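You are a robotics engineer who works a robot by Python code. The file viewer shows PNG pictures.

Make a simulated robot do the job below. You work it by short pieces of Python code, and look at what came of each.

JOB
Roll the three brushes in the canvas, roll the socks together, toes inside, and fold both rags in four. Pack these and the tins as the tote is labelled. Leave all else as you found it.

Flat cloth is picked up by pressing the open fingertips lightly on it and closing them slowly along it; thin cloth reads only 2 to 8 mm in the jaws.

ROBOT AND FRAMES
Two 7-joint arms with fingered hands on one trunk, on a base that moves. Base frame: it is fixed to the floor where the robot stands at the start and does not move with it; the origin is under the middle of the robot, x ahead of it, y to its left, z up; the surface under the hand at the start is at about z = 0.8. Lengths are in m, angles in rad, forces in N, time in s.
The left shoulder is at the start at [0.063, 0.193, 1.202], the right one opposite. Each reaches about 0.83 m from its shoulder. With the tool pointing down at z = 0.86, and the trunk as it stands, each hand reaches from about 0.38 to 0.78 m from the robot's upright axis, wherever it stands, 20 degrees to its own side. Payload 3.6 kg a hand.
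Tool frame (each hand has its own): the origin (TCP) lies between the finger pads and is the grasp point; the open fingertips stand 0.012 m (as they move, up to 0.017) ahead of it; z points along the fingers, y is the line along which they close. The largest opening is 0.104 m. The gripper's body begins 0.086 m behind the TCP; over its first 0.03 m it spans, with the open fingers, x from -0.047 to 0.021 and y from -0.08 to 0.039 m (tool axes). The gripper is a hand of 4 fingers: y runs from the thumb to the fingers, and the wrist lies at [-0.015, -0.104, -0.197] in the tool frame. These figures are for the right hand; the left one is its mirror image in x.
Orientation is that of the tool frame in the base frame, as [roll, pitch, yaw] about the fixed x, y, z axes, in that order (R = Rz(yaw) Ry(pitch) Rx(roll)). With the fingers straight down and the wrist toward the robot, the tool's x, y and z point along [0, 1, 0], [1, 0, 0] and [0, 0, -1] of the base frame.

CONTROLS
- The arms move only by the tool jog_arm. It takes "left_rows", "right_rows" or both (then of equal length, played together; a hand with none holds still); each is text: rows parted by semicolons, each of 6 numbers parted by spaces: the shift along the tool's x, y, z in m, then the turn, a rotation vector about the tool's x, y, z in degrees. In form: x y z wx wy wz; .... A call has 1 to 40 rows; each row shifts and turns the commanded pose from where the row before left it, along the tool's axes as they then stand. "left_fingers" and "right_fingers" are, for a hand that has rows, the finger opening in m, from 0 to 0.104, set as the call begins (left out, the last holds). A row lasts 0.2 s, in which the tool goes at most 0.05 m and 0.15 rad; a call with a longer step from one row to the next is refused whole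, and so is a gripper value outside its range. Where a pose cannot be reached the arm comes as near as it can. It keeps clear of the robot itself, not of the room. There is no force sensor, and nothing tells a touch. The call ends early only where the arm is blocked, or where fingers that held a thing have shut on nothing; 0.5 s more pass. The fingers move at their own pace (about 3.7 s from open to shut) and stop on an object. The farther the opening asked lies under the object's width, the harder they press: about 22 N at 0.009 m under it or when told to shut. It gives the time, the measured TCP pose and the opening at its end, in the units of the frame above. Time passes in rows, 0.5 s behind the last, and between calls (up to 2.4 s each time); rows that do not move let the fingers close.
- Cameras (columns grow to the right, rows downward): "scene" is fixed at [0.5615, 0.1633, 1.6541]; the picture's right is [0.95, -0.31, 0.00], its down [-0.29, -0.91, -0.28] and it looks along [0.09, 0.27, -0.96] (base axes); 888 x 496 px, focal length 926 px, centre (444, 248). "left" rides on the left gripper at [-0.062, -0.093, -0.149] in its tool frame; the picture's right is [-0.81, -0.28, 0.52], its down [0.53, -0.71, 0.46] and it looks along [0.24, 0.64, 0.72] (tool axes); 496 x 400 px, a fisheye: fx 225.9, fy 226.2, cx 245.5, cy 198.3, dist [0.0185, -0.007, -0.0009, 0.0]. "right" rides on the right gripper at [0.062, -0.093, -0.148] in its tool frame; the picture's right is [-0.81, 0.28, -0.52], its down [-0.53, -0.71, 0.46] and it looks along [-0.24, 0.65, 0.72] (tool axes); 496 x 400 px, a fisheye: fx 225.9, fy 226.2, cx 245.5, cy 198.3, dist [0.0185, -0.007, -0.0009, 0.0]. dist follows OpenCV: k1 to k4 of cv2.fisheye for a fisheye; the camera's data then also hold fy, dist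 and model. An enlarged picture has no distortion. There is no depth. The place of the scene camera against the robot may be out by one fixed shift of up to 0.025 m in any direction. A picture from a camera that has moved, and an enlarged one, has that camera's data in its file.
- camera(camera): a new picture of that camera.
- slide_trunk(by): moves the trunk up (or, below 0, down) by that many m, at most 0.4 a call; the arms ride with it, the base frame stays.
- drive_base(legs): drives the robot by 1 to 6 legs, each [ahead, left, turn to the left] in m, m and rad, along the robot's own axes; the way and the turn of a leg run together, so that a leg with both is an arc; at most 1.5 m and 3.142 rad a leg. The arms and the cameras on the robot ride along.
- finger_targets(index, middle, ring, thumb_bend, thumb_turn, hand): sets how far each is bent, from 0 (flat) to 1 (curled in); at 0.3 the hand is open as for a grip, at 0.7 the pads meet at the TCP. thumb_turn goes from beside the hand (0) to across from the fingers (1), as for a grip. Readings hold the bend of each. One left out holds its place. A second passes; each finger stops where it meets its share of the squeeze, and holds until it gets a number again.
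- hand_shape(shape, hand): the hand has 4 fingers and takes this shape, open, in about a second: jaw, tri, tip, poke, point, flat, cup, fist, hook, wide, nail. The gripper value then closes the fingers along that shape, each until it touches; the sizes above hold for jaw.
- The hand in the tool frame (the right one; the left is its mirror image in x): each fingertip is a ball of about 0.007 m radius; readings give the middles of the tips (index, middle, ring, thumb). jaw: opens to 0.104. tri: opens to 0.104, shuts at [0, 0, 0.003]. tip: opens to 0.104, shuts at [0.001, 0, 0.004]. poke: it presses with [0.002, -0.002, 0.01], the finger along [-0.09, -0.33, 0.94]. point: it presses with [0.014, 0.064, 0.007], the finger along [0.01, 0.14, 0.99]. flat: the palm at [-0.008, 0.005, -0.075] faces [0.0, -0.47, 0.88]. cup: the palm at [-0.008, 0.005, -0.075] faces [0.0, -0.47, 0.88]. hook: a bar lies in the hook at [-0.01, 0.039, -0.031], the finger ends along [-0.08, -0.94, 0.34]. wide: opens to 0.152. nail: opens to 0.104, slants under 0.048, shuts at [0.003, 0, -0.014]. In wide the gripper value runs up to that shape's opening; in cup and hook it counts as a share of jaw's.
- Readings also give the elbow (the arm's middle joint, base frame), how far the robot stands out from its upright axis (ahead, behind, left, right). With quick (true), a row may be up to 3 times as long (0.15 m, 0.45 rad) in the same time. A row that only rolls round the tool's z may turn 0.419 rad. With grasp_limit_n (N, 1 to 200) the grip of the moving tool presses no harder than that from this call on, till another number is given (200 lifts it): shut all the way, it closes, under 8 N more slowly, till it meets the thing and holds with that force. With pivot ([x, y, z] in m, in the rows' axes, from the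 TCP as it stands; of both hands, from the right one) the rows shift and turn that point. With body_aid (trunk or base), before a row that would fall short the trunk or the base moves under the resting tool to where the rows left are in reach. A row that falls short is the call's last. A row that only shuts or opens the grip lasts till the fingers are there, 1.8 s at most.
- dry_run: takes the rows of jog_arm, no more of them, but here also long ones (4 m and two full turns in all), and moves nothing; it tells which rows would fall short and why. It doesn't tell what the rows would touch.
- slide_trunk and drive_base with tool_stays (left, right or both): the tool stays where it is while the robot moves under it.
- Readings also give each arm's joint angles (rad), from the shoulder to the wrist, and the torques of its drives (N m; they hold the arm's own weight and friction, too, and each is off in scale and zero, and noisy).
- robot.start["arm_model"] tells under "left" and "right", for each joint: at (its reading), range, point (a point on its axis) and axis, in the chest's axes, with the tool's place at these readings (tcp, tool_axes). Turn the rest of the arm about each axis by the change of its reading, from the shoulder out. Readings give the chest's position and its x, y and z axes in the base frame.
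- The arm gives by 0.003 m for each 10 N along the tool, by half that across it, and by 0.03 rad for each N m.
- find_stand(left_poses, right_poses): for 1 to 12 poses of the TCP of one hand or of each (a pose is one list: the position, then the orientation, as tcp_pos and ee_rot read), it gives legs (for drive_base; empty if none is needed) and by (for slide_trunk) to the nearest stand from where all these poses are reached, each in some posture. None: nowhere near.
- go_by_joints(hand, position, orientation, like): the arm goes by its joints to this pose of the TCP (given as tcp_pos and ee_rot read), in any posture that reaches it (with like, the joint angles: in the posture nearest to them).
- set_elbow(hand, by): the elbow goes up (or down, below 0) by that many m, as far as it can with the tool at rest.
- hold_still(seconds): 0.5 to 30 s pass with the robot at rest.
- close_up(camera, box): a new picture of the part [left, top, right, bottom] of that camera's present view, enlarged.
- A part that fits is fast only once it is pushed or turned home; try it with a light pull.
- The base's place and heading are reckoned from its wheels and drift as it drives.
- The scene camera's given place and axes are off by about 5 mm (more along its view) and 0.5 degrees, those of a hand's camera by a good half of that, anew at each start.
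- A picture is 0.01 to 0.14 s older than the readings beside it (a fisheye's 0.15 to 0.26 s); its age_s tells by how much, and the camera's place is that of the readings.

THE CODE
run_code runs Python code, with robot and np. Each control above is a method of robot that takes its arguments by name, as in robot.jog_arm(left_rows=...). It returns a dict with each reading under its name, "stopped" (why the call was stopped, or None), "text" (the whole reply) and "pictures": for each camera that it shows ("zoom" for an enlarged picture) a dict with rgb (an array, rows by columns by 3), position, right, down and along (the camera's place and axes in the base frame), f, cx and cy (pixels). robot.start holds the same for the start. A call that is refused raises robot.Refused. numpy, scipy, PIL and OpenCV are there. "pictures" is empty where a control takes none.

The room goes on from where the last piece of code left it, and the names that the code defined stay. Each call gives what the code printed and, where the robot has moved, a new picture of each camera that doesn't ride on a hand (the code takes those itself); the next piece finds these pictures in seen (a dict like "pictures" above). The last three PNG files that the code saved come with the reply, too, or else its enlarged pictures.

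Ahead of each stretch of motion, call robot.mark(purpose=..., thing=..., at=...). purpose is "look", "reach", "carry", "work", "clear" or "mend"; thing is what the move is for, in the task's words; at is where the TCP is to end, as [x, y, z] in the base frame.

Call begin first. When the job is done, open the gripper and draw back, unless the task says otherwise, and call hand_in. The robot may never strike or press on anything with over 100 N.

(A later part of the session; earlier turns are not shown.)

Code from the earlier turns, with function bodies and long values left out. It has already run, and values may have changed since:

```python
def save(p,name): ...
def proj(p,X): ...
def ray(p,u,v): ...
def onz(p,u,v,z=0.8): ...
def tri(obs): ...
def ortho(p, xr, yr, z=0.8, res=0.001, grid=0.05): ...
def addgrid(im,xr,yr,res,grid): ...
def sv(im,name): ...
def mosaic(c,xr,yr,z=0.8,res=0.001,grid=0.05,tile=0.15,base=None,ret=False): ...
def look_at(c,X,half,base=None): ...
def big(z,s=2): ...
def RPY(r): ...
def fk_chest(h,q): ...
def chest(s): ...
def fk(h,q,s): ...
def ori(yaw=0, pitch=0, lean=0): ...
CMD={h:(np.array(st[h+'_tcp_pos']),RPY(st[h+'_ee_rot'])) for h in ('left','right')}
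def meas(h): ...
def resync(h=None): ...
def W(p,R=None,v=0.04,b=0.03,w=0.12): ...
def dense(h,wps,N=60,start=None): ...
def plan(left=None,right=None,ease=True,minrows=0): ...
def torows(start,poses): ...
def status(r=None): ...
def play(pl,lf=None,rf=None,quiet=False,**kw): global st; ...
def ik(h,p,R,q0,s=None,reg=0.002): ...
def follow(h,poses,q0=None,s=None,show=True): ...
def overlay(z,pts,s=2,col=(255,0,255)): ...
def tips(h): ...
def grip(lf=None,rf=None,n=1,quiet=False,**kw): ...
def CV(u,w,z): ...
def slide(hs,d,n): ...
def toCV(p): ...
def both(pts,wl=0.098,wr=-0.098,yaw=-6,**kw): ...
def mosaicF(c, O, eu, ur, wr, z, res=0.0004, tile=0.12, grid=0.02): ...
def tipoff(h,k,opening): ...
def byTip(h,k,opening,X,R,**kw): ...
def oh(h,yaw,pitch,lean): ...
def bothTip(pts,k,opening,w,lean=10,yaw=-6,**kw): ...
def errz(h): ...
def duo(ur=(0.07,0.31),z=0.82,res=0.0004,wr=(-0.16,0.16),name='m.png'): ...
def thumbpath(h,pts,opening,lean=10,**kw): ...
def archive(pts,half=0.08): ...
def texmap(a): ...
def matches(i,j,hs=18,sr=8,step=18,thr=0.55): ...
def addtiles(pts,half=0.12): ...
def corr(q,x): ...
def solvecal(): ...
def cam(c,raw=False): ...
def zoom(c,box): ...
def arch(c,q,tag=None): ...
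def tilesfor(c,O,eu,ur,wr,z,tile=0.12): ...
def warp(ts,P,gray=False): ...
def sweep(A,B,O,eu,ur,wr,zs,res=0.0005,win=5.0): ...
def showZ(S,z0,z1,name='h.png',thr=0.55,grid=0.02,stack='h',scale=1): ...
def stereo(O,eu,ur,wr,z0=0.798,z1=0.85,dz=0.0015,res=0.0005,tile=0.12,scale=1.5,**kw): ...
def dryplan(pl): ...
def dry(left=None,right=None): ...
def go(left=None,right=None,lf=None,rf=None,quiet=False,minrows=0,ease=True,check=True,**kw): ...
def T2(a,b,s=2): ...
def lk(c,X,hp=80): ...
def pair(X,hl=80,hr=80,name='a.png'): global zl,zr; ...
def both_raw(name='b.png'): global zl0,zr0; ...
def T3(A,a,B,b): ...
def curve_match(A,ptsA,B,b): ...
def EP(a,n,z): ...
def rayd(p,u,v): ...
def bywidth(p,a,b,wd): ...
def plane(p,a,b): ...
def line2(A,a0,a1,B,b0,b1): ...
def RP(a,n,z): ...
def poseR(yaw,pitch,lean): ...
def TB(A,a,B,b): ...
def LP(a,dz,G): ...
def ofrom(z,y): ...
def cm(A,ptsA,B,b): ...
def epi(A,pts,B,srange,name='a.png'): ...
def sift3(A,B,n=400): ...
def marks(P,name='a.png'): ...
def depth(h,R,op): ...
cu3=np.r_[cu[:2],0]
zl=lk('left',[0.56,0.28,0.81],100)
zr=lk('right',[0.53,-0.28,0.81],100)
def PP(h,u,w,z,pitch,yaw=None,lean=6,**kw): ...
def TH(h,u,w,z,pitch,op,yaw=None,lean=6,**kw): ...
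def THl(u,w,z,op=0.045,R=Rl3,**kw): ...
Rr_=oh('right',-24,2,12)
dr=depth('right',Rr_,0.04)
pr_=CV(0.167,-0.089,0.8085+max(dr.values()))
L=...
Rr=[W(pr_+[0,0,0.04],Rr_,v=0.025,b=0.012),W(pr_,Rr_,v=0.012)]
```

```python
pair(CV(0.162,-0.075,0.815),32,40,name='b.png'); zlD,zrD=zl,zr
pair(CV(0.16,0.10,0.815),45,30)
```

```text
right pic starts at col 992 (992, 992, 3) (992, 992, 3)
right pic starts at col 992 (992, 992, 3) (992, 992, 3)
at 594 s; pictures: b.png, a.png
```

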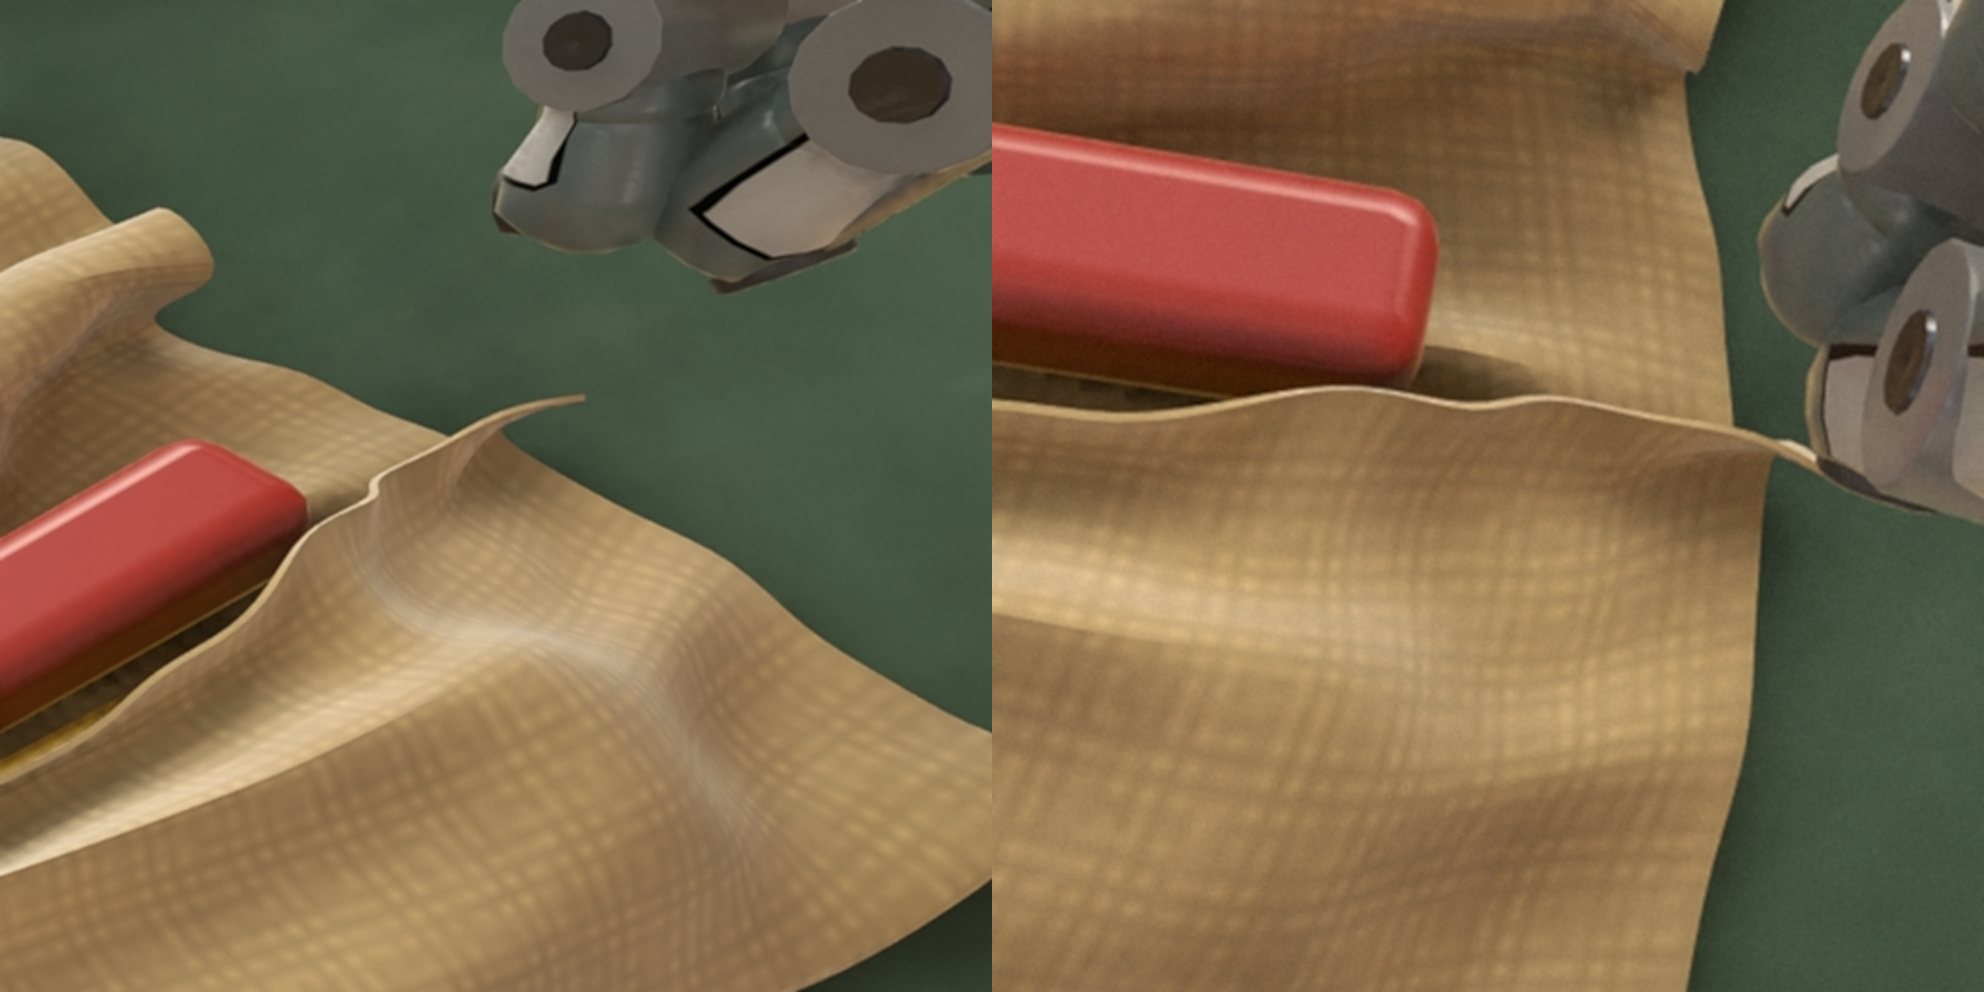

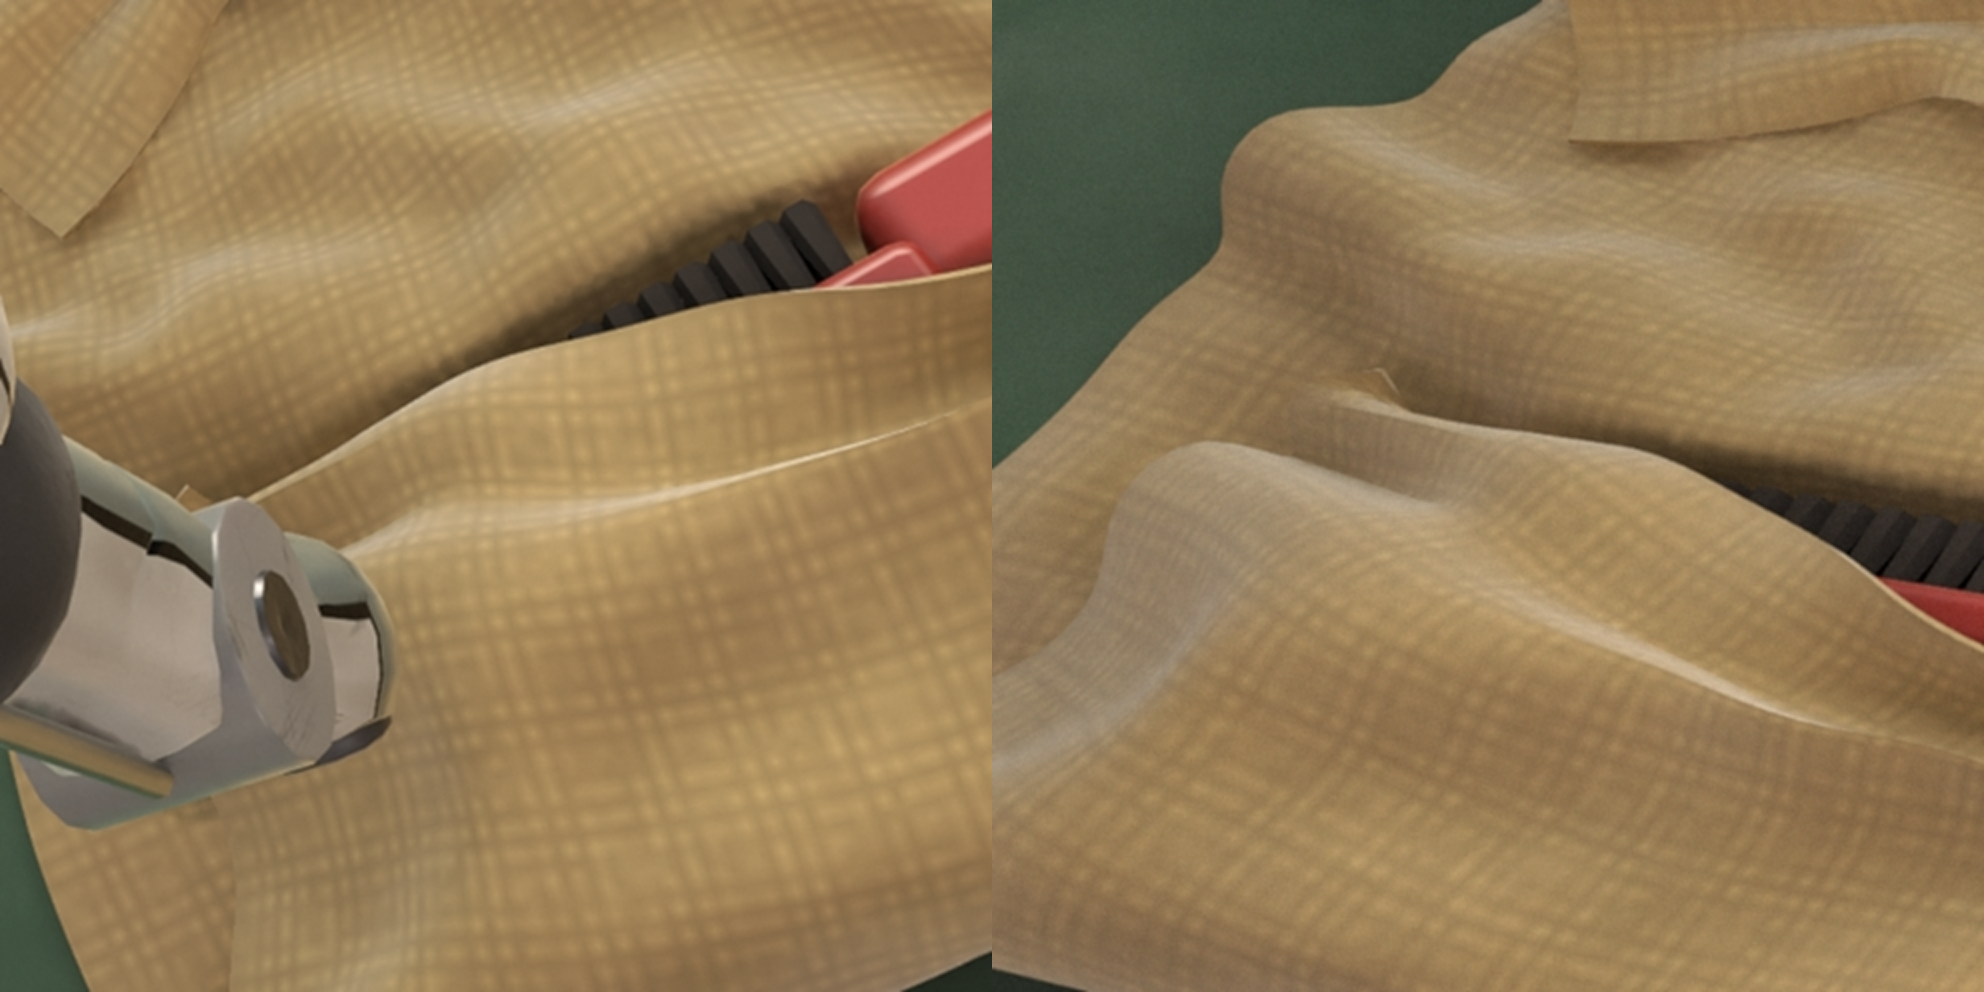

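```python
Rl_=oh('left',-6,1.2,1)
z_=0.8112
def spreadP(op): return CV(0.191+op/2+0.0075,0.088,z_)
L=[W(spreadP(0.03)+[0,0,0.02],Rl_,v=0.02,b=0.008),W(spreadP(0.03),Rl_,v=0.008)]
Rr=[W(CV(0.19,-0.11,0.875),oh('right',-6,0,10),v=0.01)]
robot.mark(purpose='mend',thing='canvas hem',at=list(spreadP(0.03)))
go(left=L,right=Rr,lf=0.03,rf=0.04,grasp_limit_n=15)
print([np.round(toCV(t),4) for t in tips('left')])
robot.mark(purpose='work',thing='canvas hem',at=list(spreadP(0.088)))
go(left=[W(spreadP(0.088),Rl_,v=0.0029)],lf=0.088,ease=False)
print([np.round(toCV(t),4) for t in tips('left')])
duo(ur=(0.07,0.33),z=0.81,res=0.0003,wr=(-0.12,0.17))
```

```text
left: p=[0.558  0.0609 0.8137] err=[ 0.5 -0.3  2.5]mm 0.4deg open=0.0294 q=[ 1.55  0.56 -1.59  1.66  0.51 -1.07  1.29]
right: p=[ 0.5128 -0.1334  0.8757] err=[-0.7 -0.1  0.7]mm 0.2deg open=0.0395 q=[ 1.73  0.89 -1.7   2.02  0.61 -1.08  1.58]
t 596.3 stopped None chest [0.0434, 0.0001, 1.212] base [-0.0002, 0.001, 0.001]
[array([0.2365, 0.0816, 0.8102]), array([0.2365, 0.0982, 0.8098]), array([0.2358, 0.1158, 0.8134]), array([0.1913, 0.088 , 0.8097])]
left: p=[0.5859 0.0583 0.812 ] err=[-0.5  0.1  0.8]mm 0.2deg open=0.0884 q=[ 1.57  0.5  -1.57  1.53  0.56 -1.02  1.22]
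right: p=[ 0.5128 -0.1336  0.8754] err=[-0.7 -0.3  0.4]mm 0.2deg open=0.0395 q=[ 1.73  0.89 -1.7   2.02  0.61 -1.08  1.58]
t 598.9 stopped None chest [0.0437, 0.0, 1.2119] base [-0.0002, 0.001, 0.001]
[array([0.2929, 0.0825, 0.8087]), array([0.2923, 0.0985, 0.8093]), array([0.2943, 0.1154, 0.813 ]), array([0.1883, 0.0887, 0.8084])]
at 599 s; pictures: scene, m.png
```

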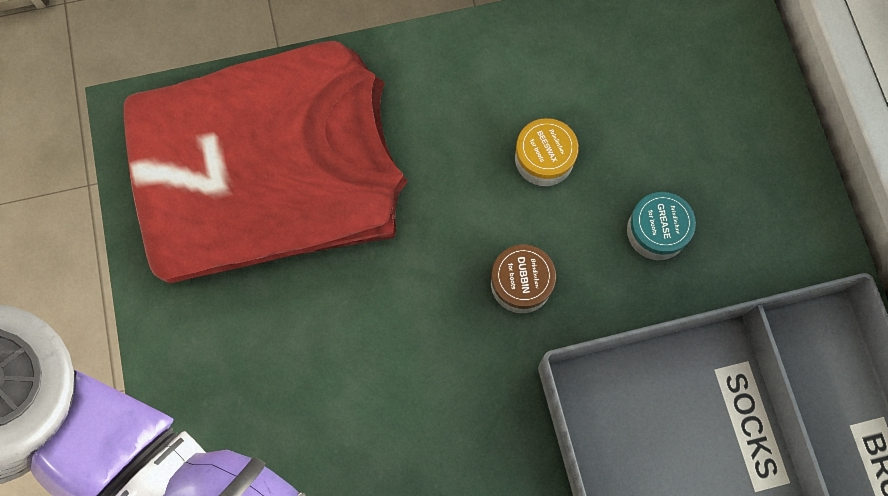

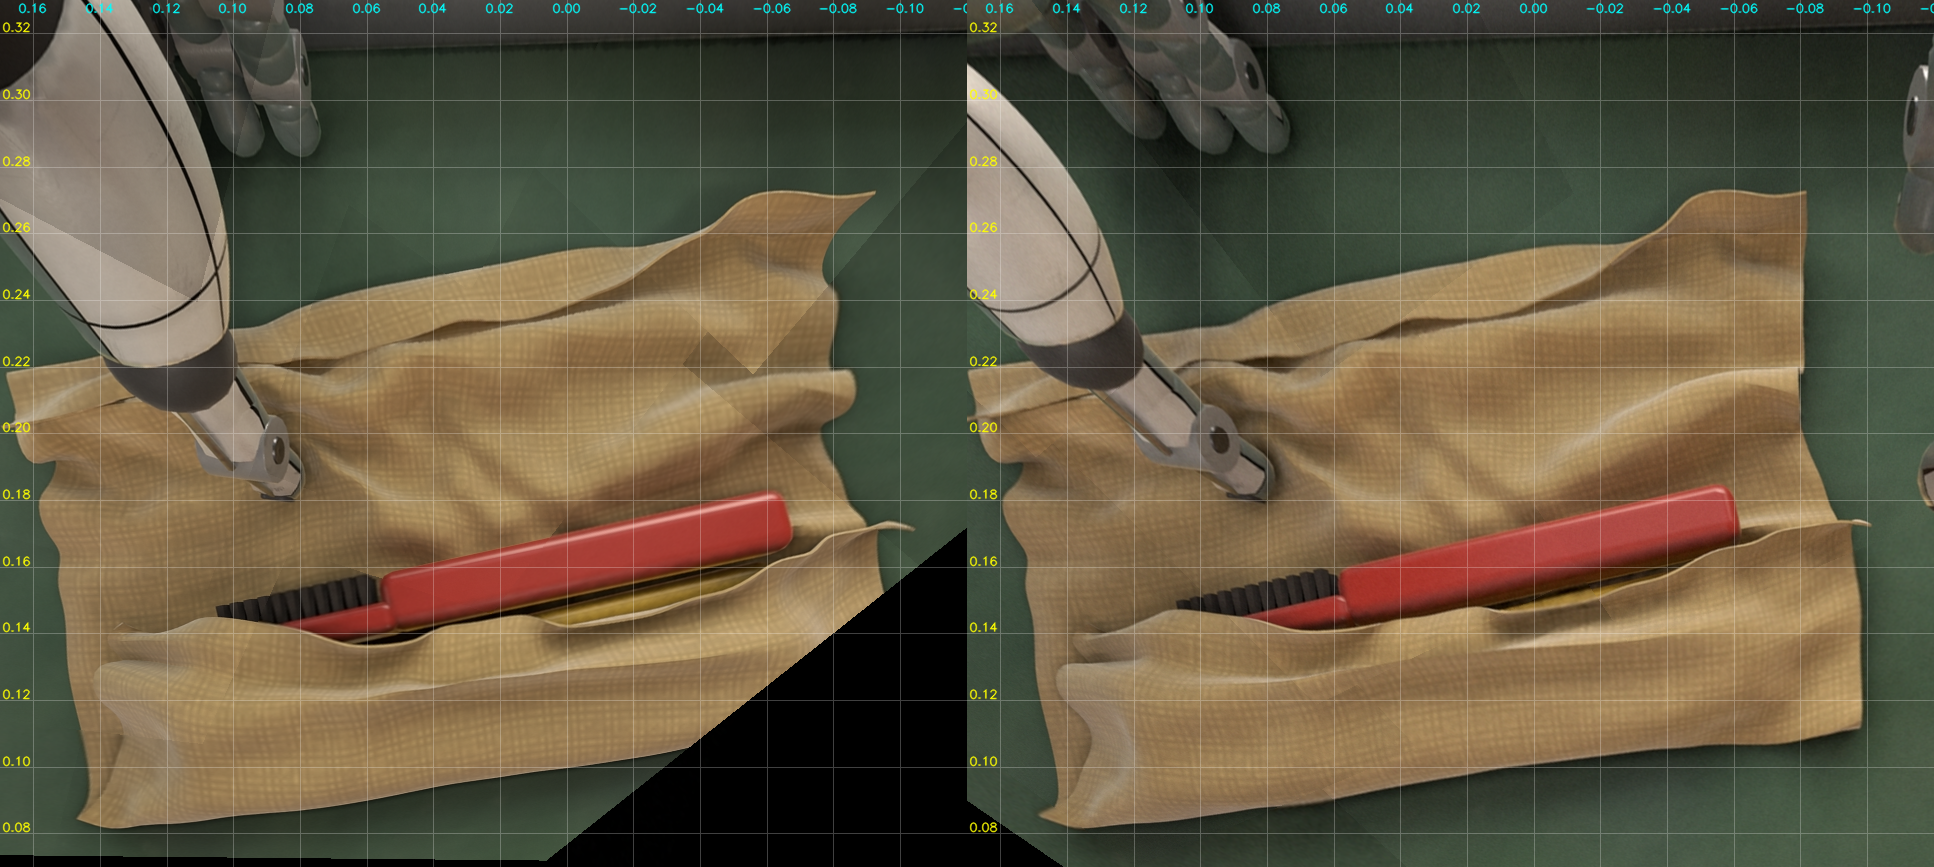

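```python
Rr_=oh('right',-10,3,8); dr=depth('right',Rr_,0.042); print(dr)
pr_=CV(0.160,-0.086,0.8068+dr['thumb'])
L=[W(CMD['left'][0]+[0,0,0.04],CMD['left'][1],v=0.02,b=0.015),W(CV(0.16,0.11,0.875),oh('left',2,0,14),v=0.025)]
Rr=[W(pr_+[0,0,0.03],Rr_,v=0.015,b=0.012),W(pr_,Rr_,v=0.008)]
robot.mark(purpose='mend',thing='canvas flap',at=list(pr_))
go(left=L,right=Rr,rf=0.042,lf=0.035)
print([np.round(toCV(t),4) for t in tips('right')])
pair(CV(0.16,-0.075,0.815),45,60,name='b.png')
robot.mark(purpose='work',thing='canvas flap',at=list(pr_))
grip(rf=0.014,n=1,grasp_limit_n=15)
pair(CV(0.16,-0.075,0.815),45,60)
```

```text
{'index': 0.0016, 'middle': 0.004, 'ring': 0.0024, 'thumb': 0.0045}
left: p=[0.5056 0.0884 0.8749] err=[-1.  -0.3 -0.1]mm 0.1deg open=0.0357 q=[ 1.52  0.83 -1.46  2.03  0.57 -1.11  1.48]
right: p=[ 0.4859 -0.1059  0.8139] err=[-0.2  0.4  2.6]mm 0.4deg open=0.0409 q=[ 1.59  0.77 -1.77  2.02  0.32 -1.21  1.83]
t 601.5 stopped None chest [0.0439, 0.0, 1.2114] base [-0.0002, 0.001, 0.001]
[array([ 0.1882, -0.0812,  0.8128]), array([ 0.1868, -0.0979,  0.809 ]), array([ 0.1863, -0.1151,  0.8116]), array([ 0.1322, -0.083 ,  0.8102])]
right pic starts at col 992 (992, 992, 3) (992, 992, 3)
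left: p=[0.506  0.0886 0.8751] err=[-0.6 -0.1  0.1]mm 0.1deg open=0.0357 q=[ 1.52  0.83 -1.46  2.02  0.57 -1.11  1.48]
right: p=[ 0.4864 -0.1064  0.8122] err=[ 0.3 -0.1  0.9]mm 0.3deg open=0.013 q=[ 1.58  0.77 -1.78  2.01  0.31 -1.21  1.83]
t 603.0 stopped None chest [0.0441, 0.0001, 1.2113] base [-0.0002, 0.001, 0.001]
right pic starts at col 992 (992, 992, 3) (992, 992, 3)
at 603 s; pictures: scene, b.png, a.png
```

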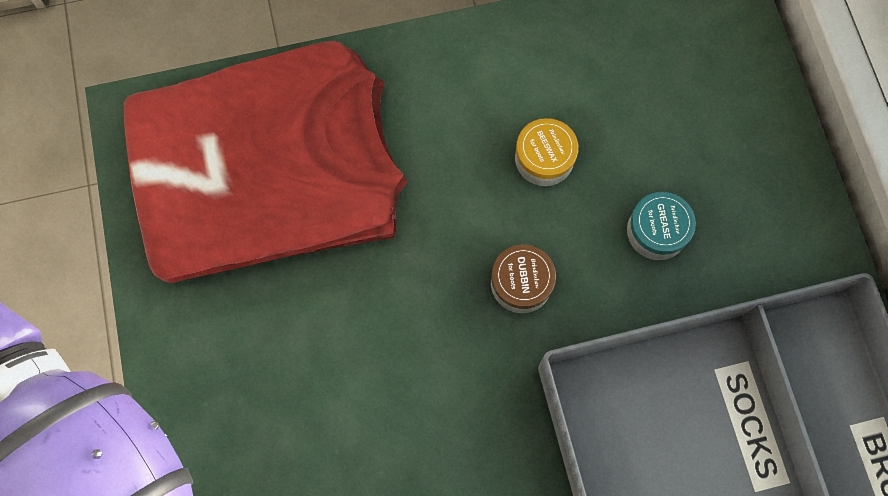

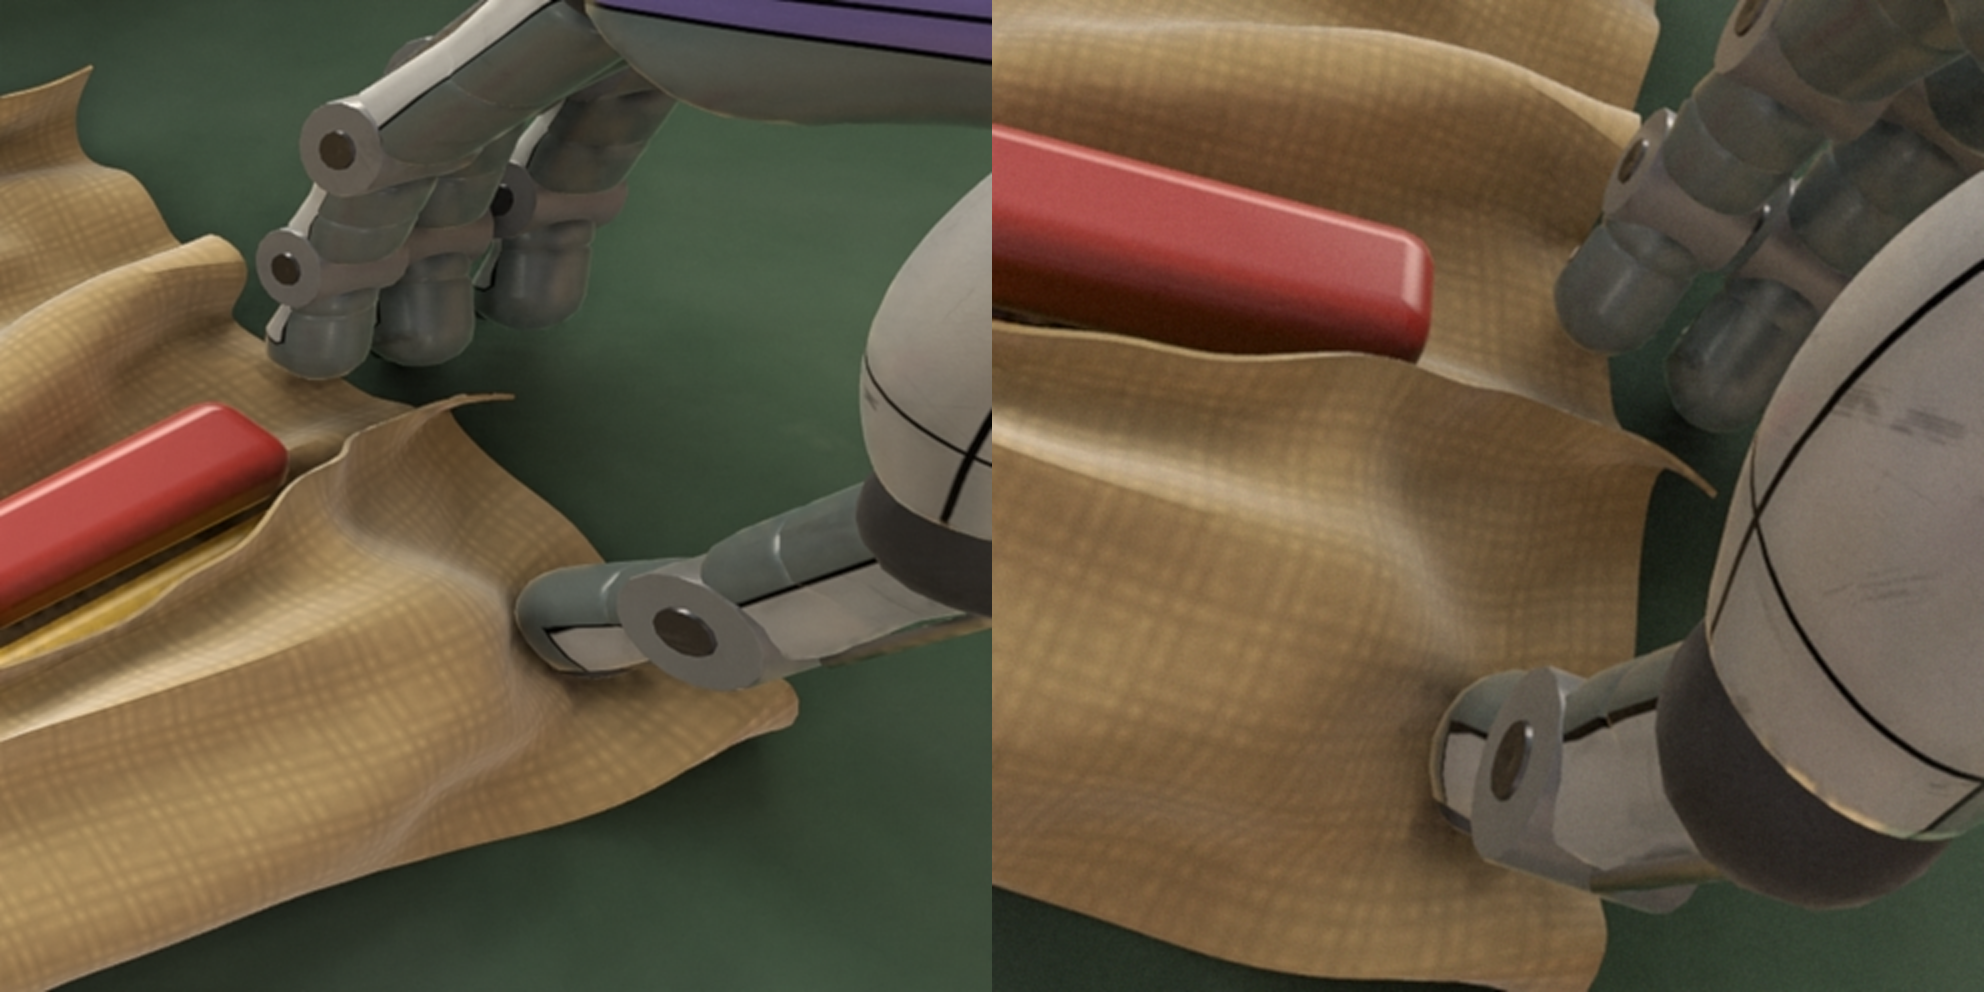

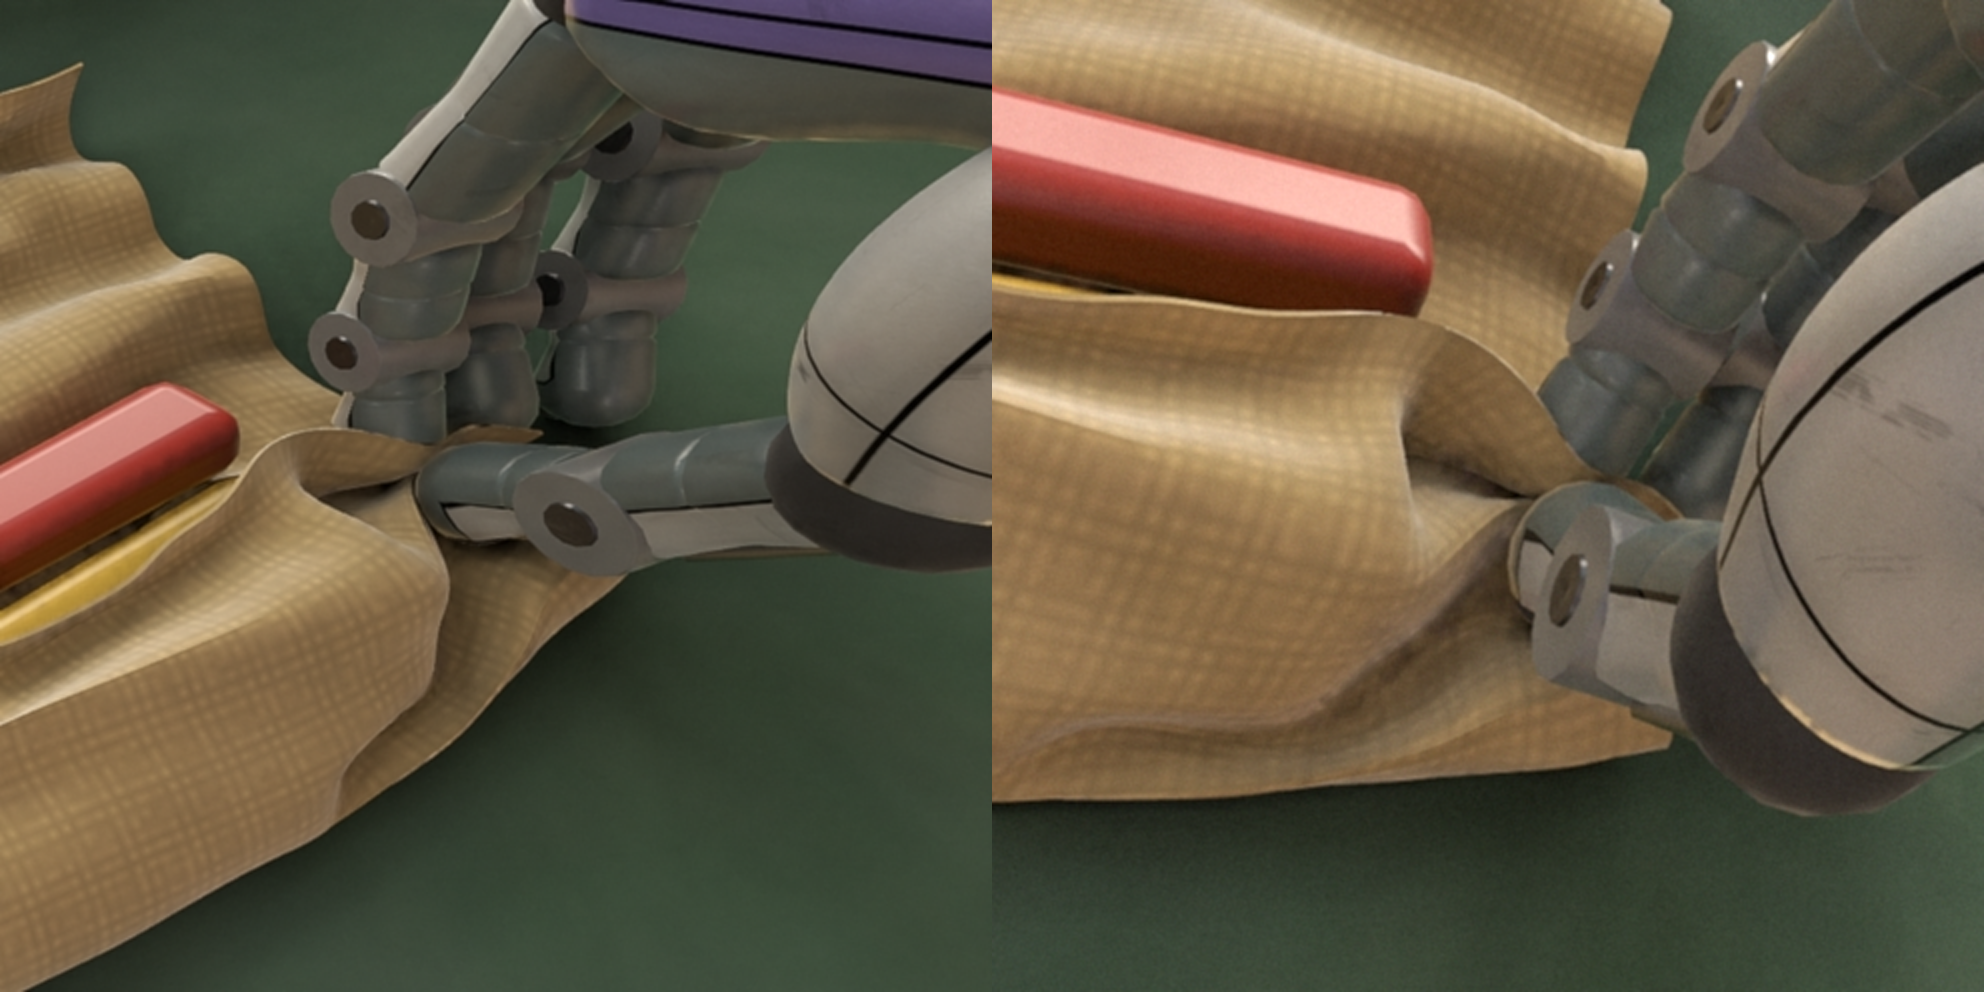

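```python
grip(rf=0.0,n=1)
try: go(right=[W(CV(0.156,-0.090,0.842),oh('right',-10,-3,10),v=0.008)])
except RuntimeError as e: print(e)
pair(CV(0.145,0.01,0.82),100,105)
```

```text
left: p=[0.506  0.0887 0.875 ] err=[-0.6  0.   0. ]mm 0.1deg open=0.0357 q=[ 1.52  0.83 -1.46  2.02  0.57 -1.11  1.48]
right: p=[ 0.4865 -0.1064  0.8127] err=[ 0.4 -0.1  1.4]mm 0.4deg open=0.0061 q=[ 1.58  0.77 -1.78  2.01  0.31 -1.21  1.83]
t 603.6 stopped None chest [0.0441, 0.0001, 1.2114] base [-0.0002, 0.001, 0.001]
left: p=[0.5061 0.0886 0.875 ] err=[-0.5 -0.1  0. ]mm 0.1deg open=0.0357 q=[ 1.52  0.83 -1.46  2.02  0.57 -1.11  1.48]
right: p=[ 0.4815 -0.1103  0.8422] err=[-0.2 -0.5  0.2]mm 0.1deg open=0.0011 q=[ 1.66  0.82 -1.72  2.05  0.53 -1.18  1.74]
t 605.4 stopped None chest [0.0442, -0.0001, 1.2113] base [-0.0002, 0.001, 0.001]
right pic starts at col 992 (992, 992, 3) (992, 992, 3)
at 605 s; pictures: scene, a.png
```

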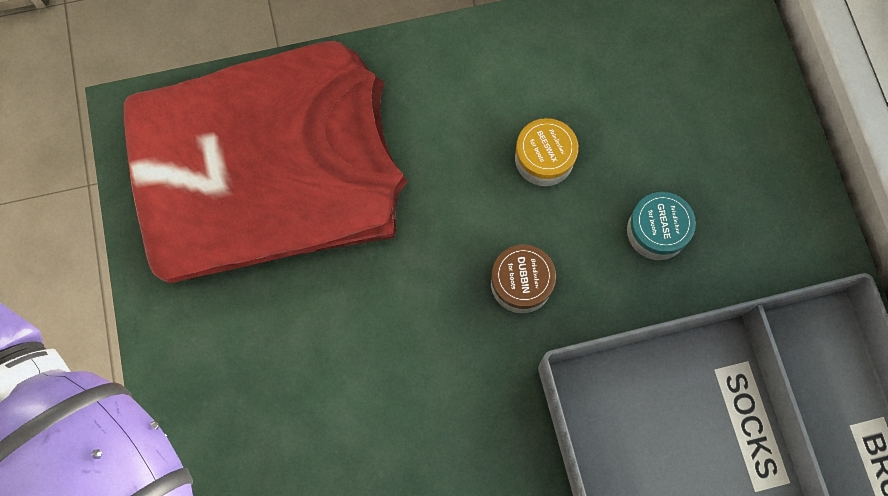

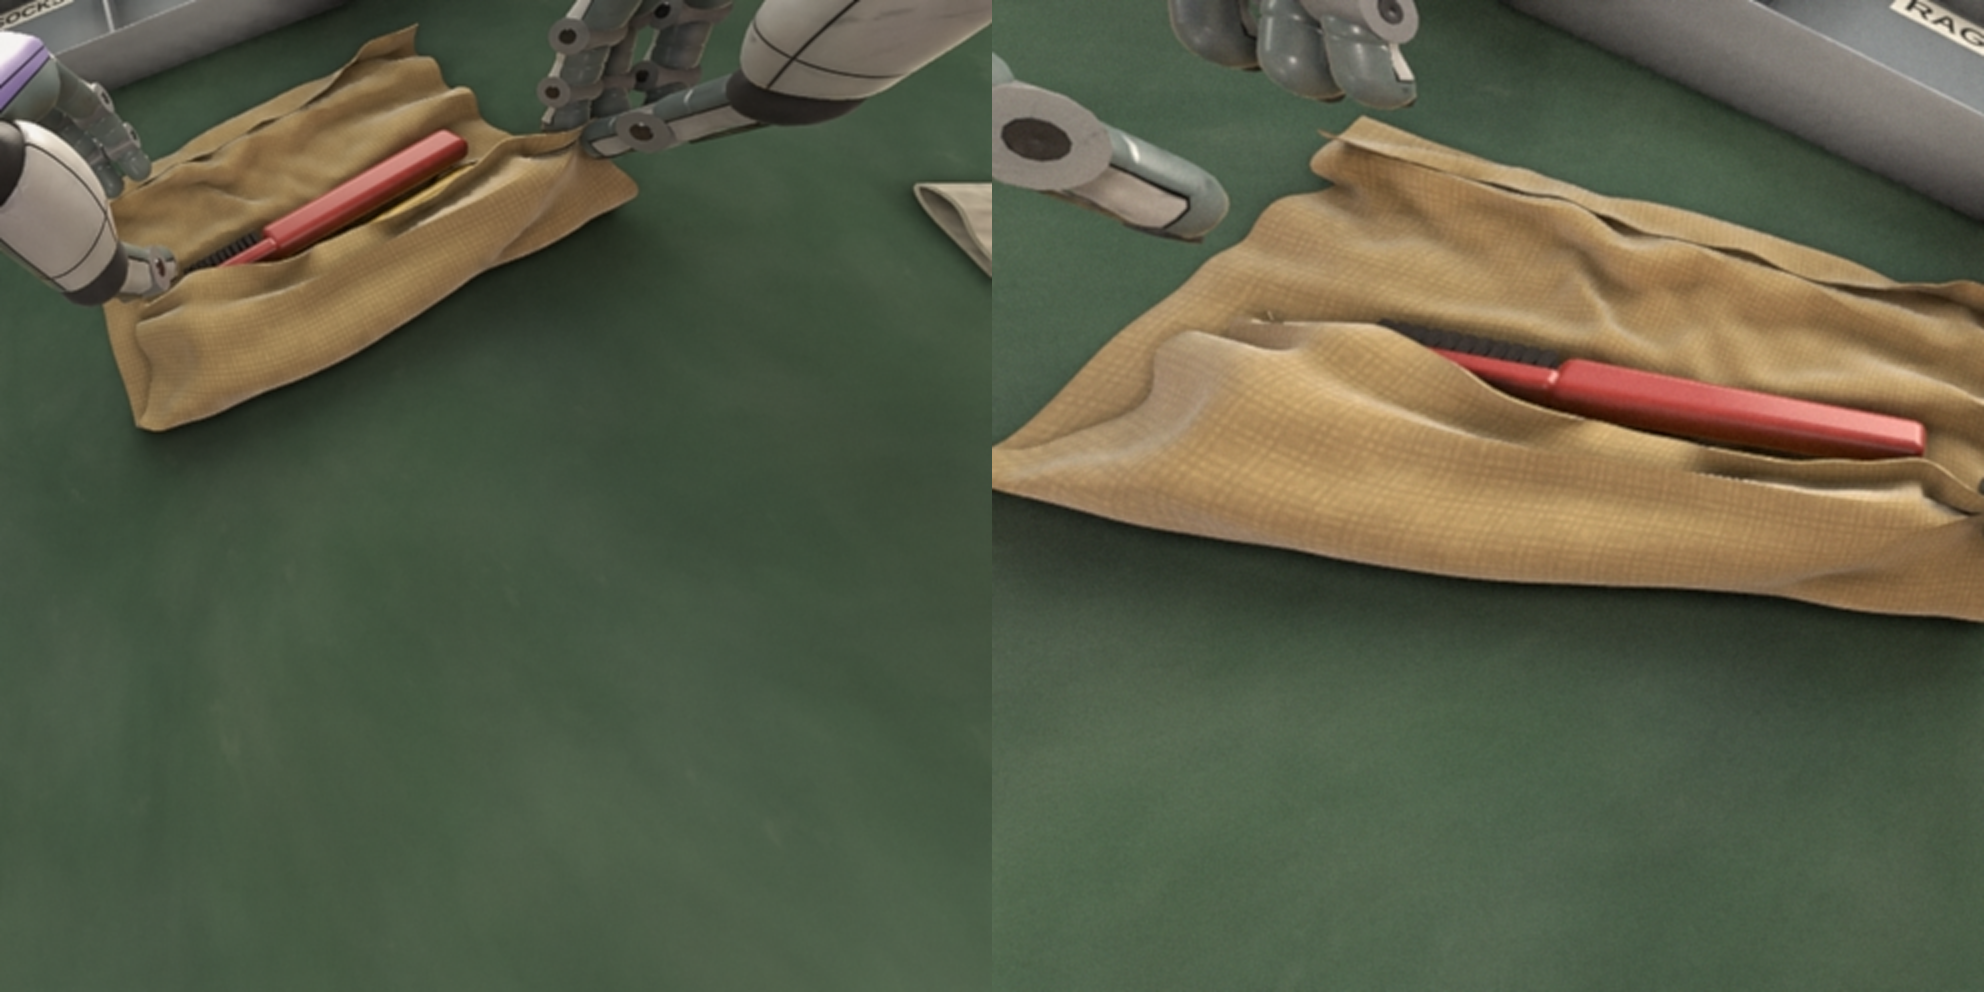

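```python
try: go(right=[W(CV(0.140,-0.098,0.868),oh('right',-6,-3,12),v=0.008)])
except RuntimeError as e: print(e)
pair(CV(0.14,0.02,0.825),80,80)
duo(ur=(0.06,0.29),z=0.82,res=0.0003,wr=(-0.12,0.17))
```

```text
left: p=[0.5061 0.0886 0.8749] err=[-0.5 -0.1 -0.1]mm 0.1deg open=0.0357 q=[ 1.52  0.83 -1.46  2.03  0.57 -1.11  1.48]
right: p=[ 0.4646 -0.1163  0.8685] err=[-0.4 -0.2  0.5]mm 0.3deg open=0.0011 q=[ 1.71  0.92 -1.72  2.16  0.58 -1.13  1.68]
t 606.8 stopped None chest [0.0443, -0.0001, 1.2112] base [-0.0002, 0.001, 0.001]
right pic starts at col 992 (992, 992, 3) (992, 992, 3)
at 607 s; pictures: scene, a.png, m.png
```

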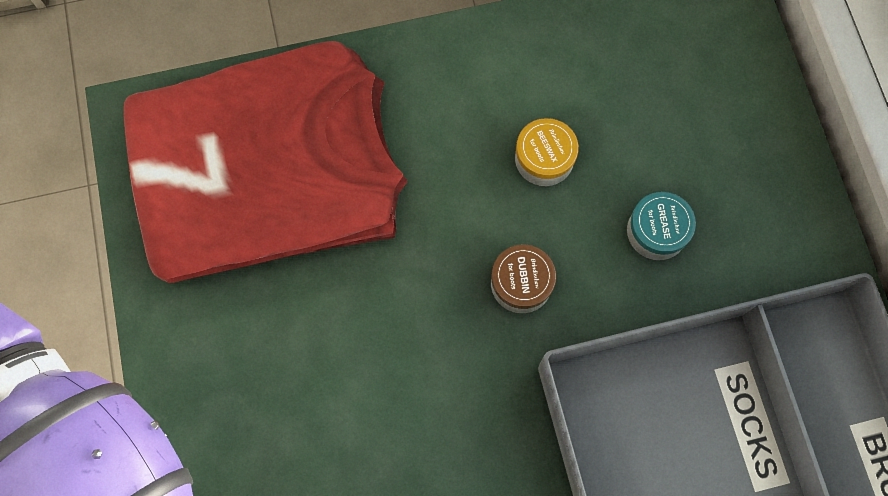

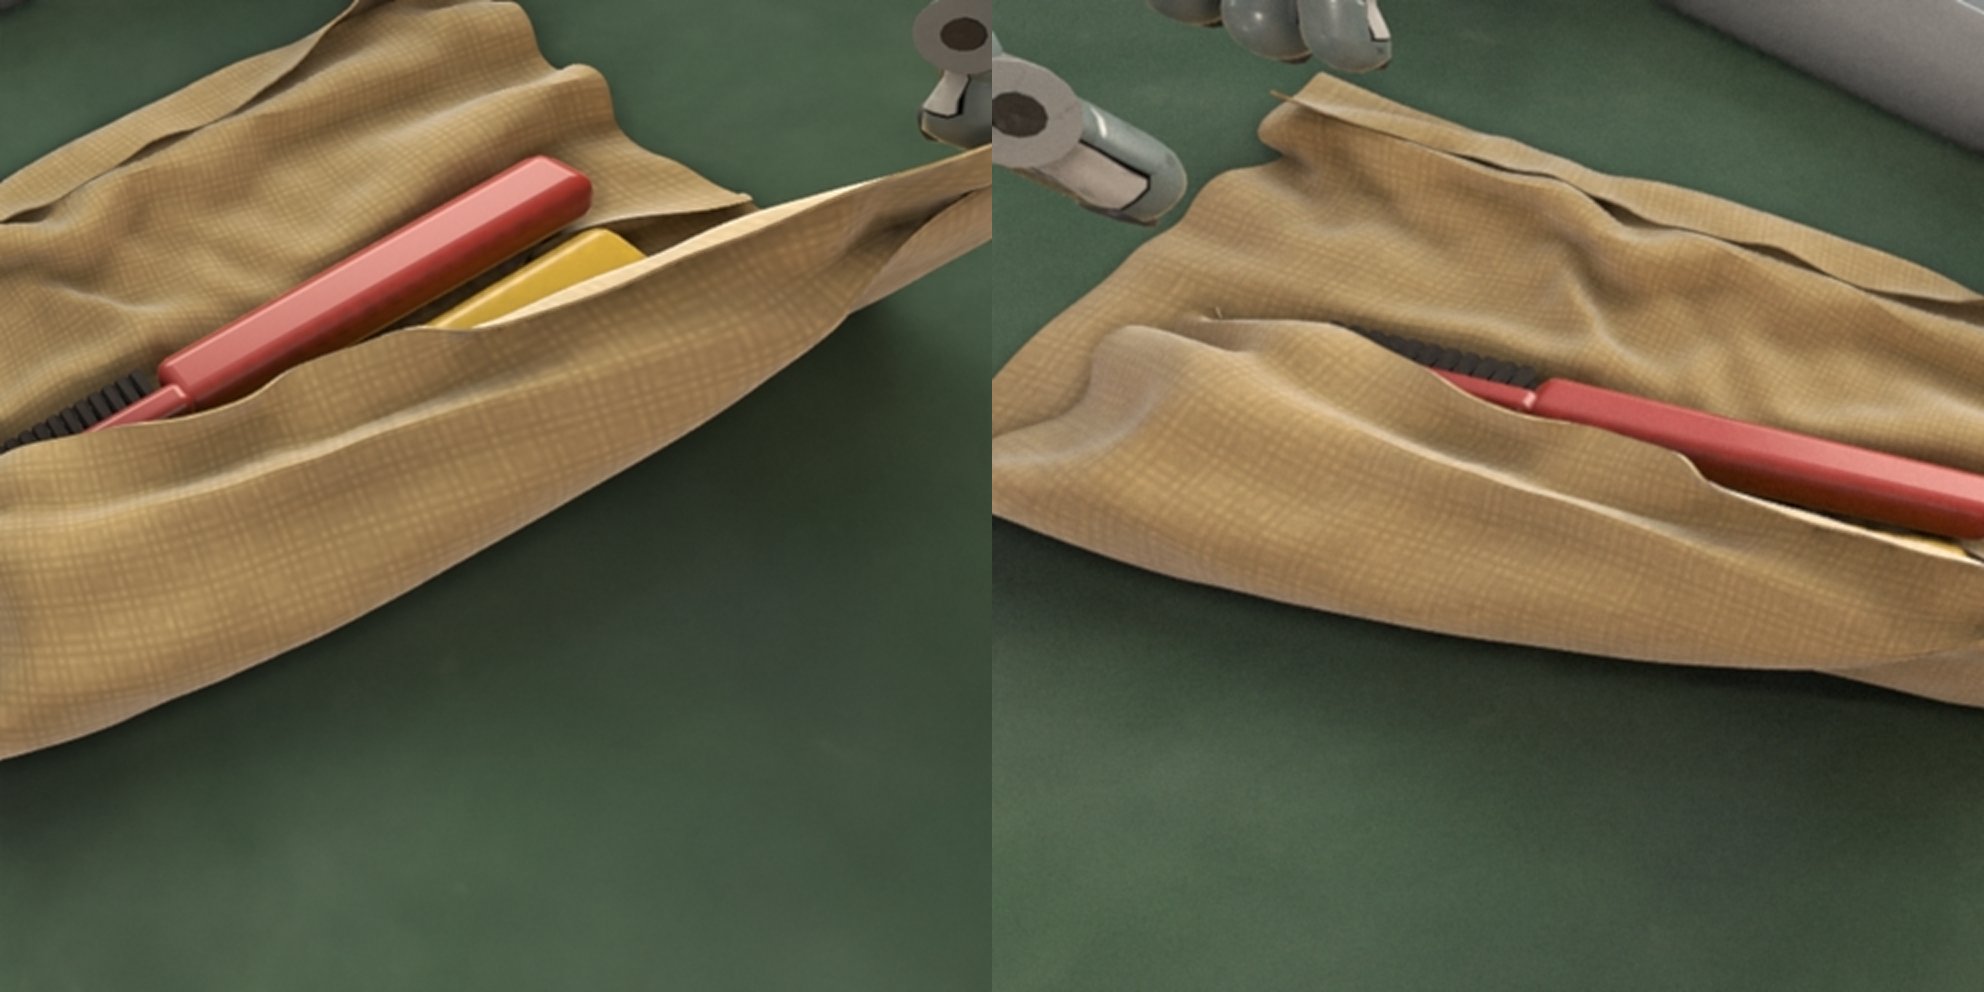

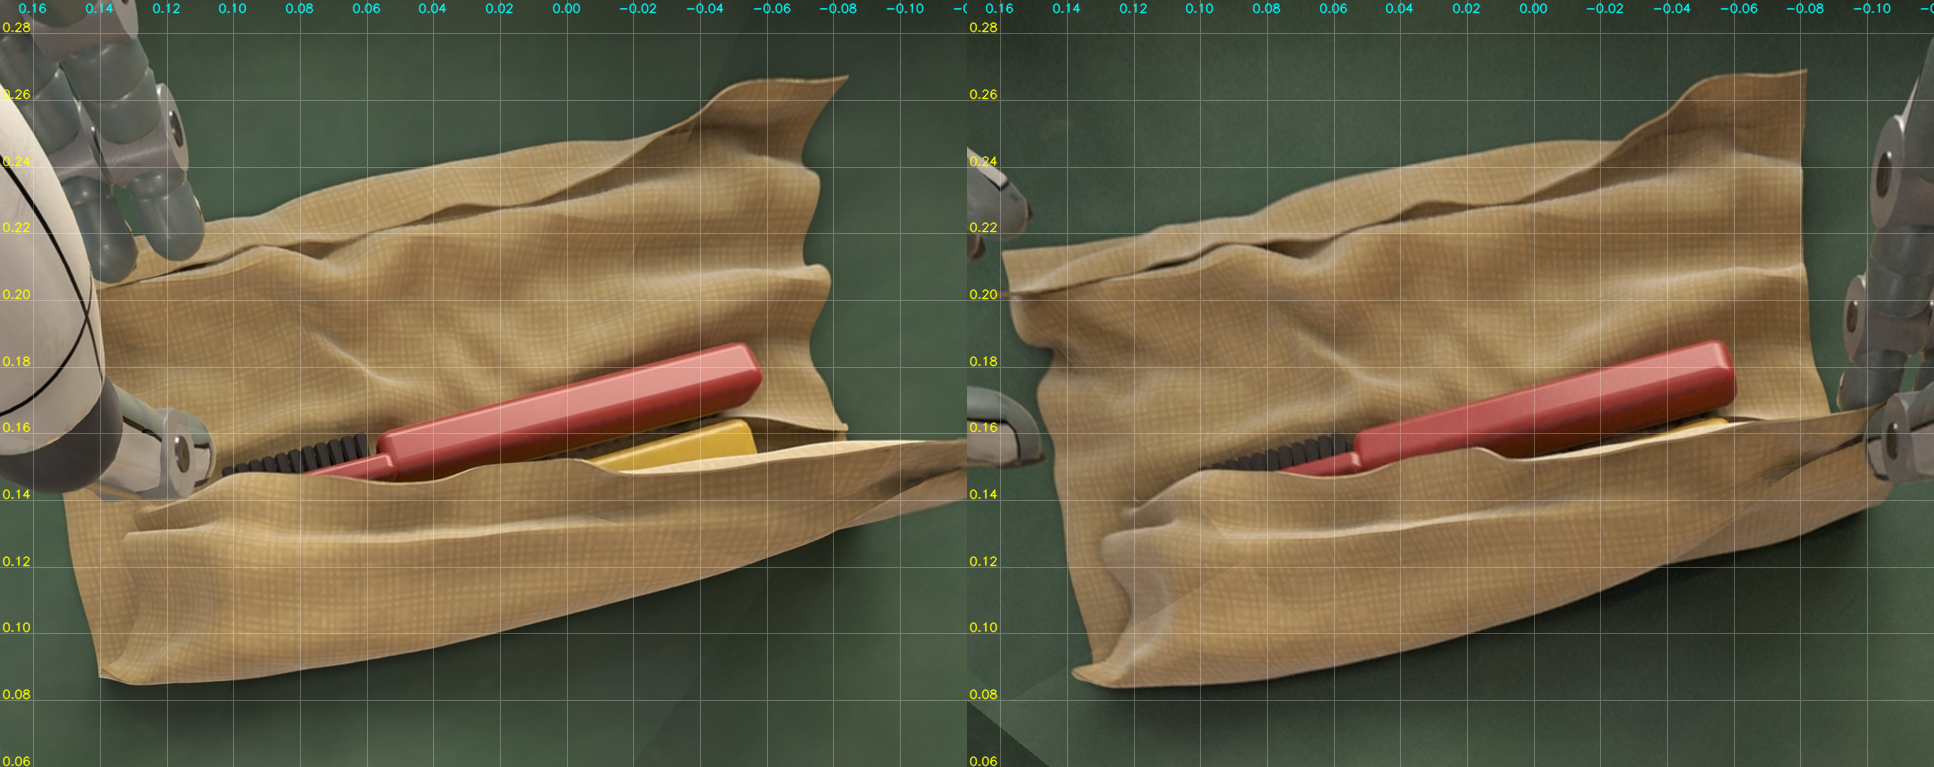

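```python
pair(CV(0.125,0.115,0.815),50,35)
print(np.round(toCV(CMD['left'][0]),3))
```

```text
right pic starts at col 992 (992, 992, 3) (992, 992, 3)
[0.16  0.11  0.875]
at 607 s; pictures: a.png
```

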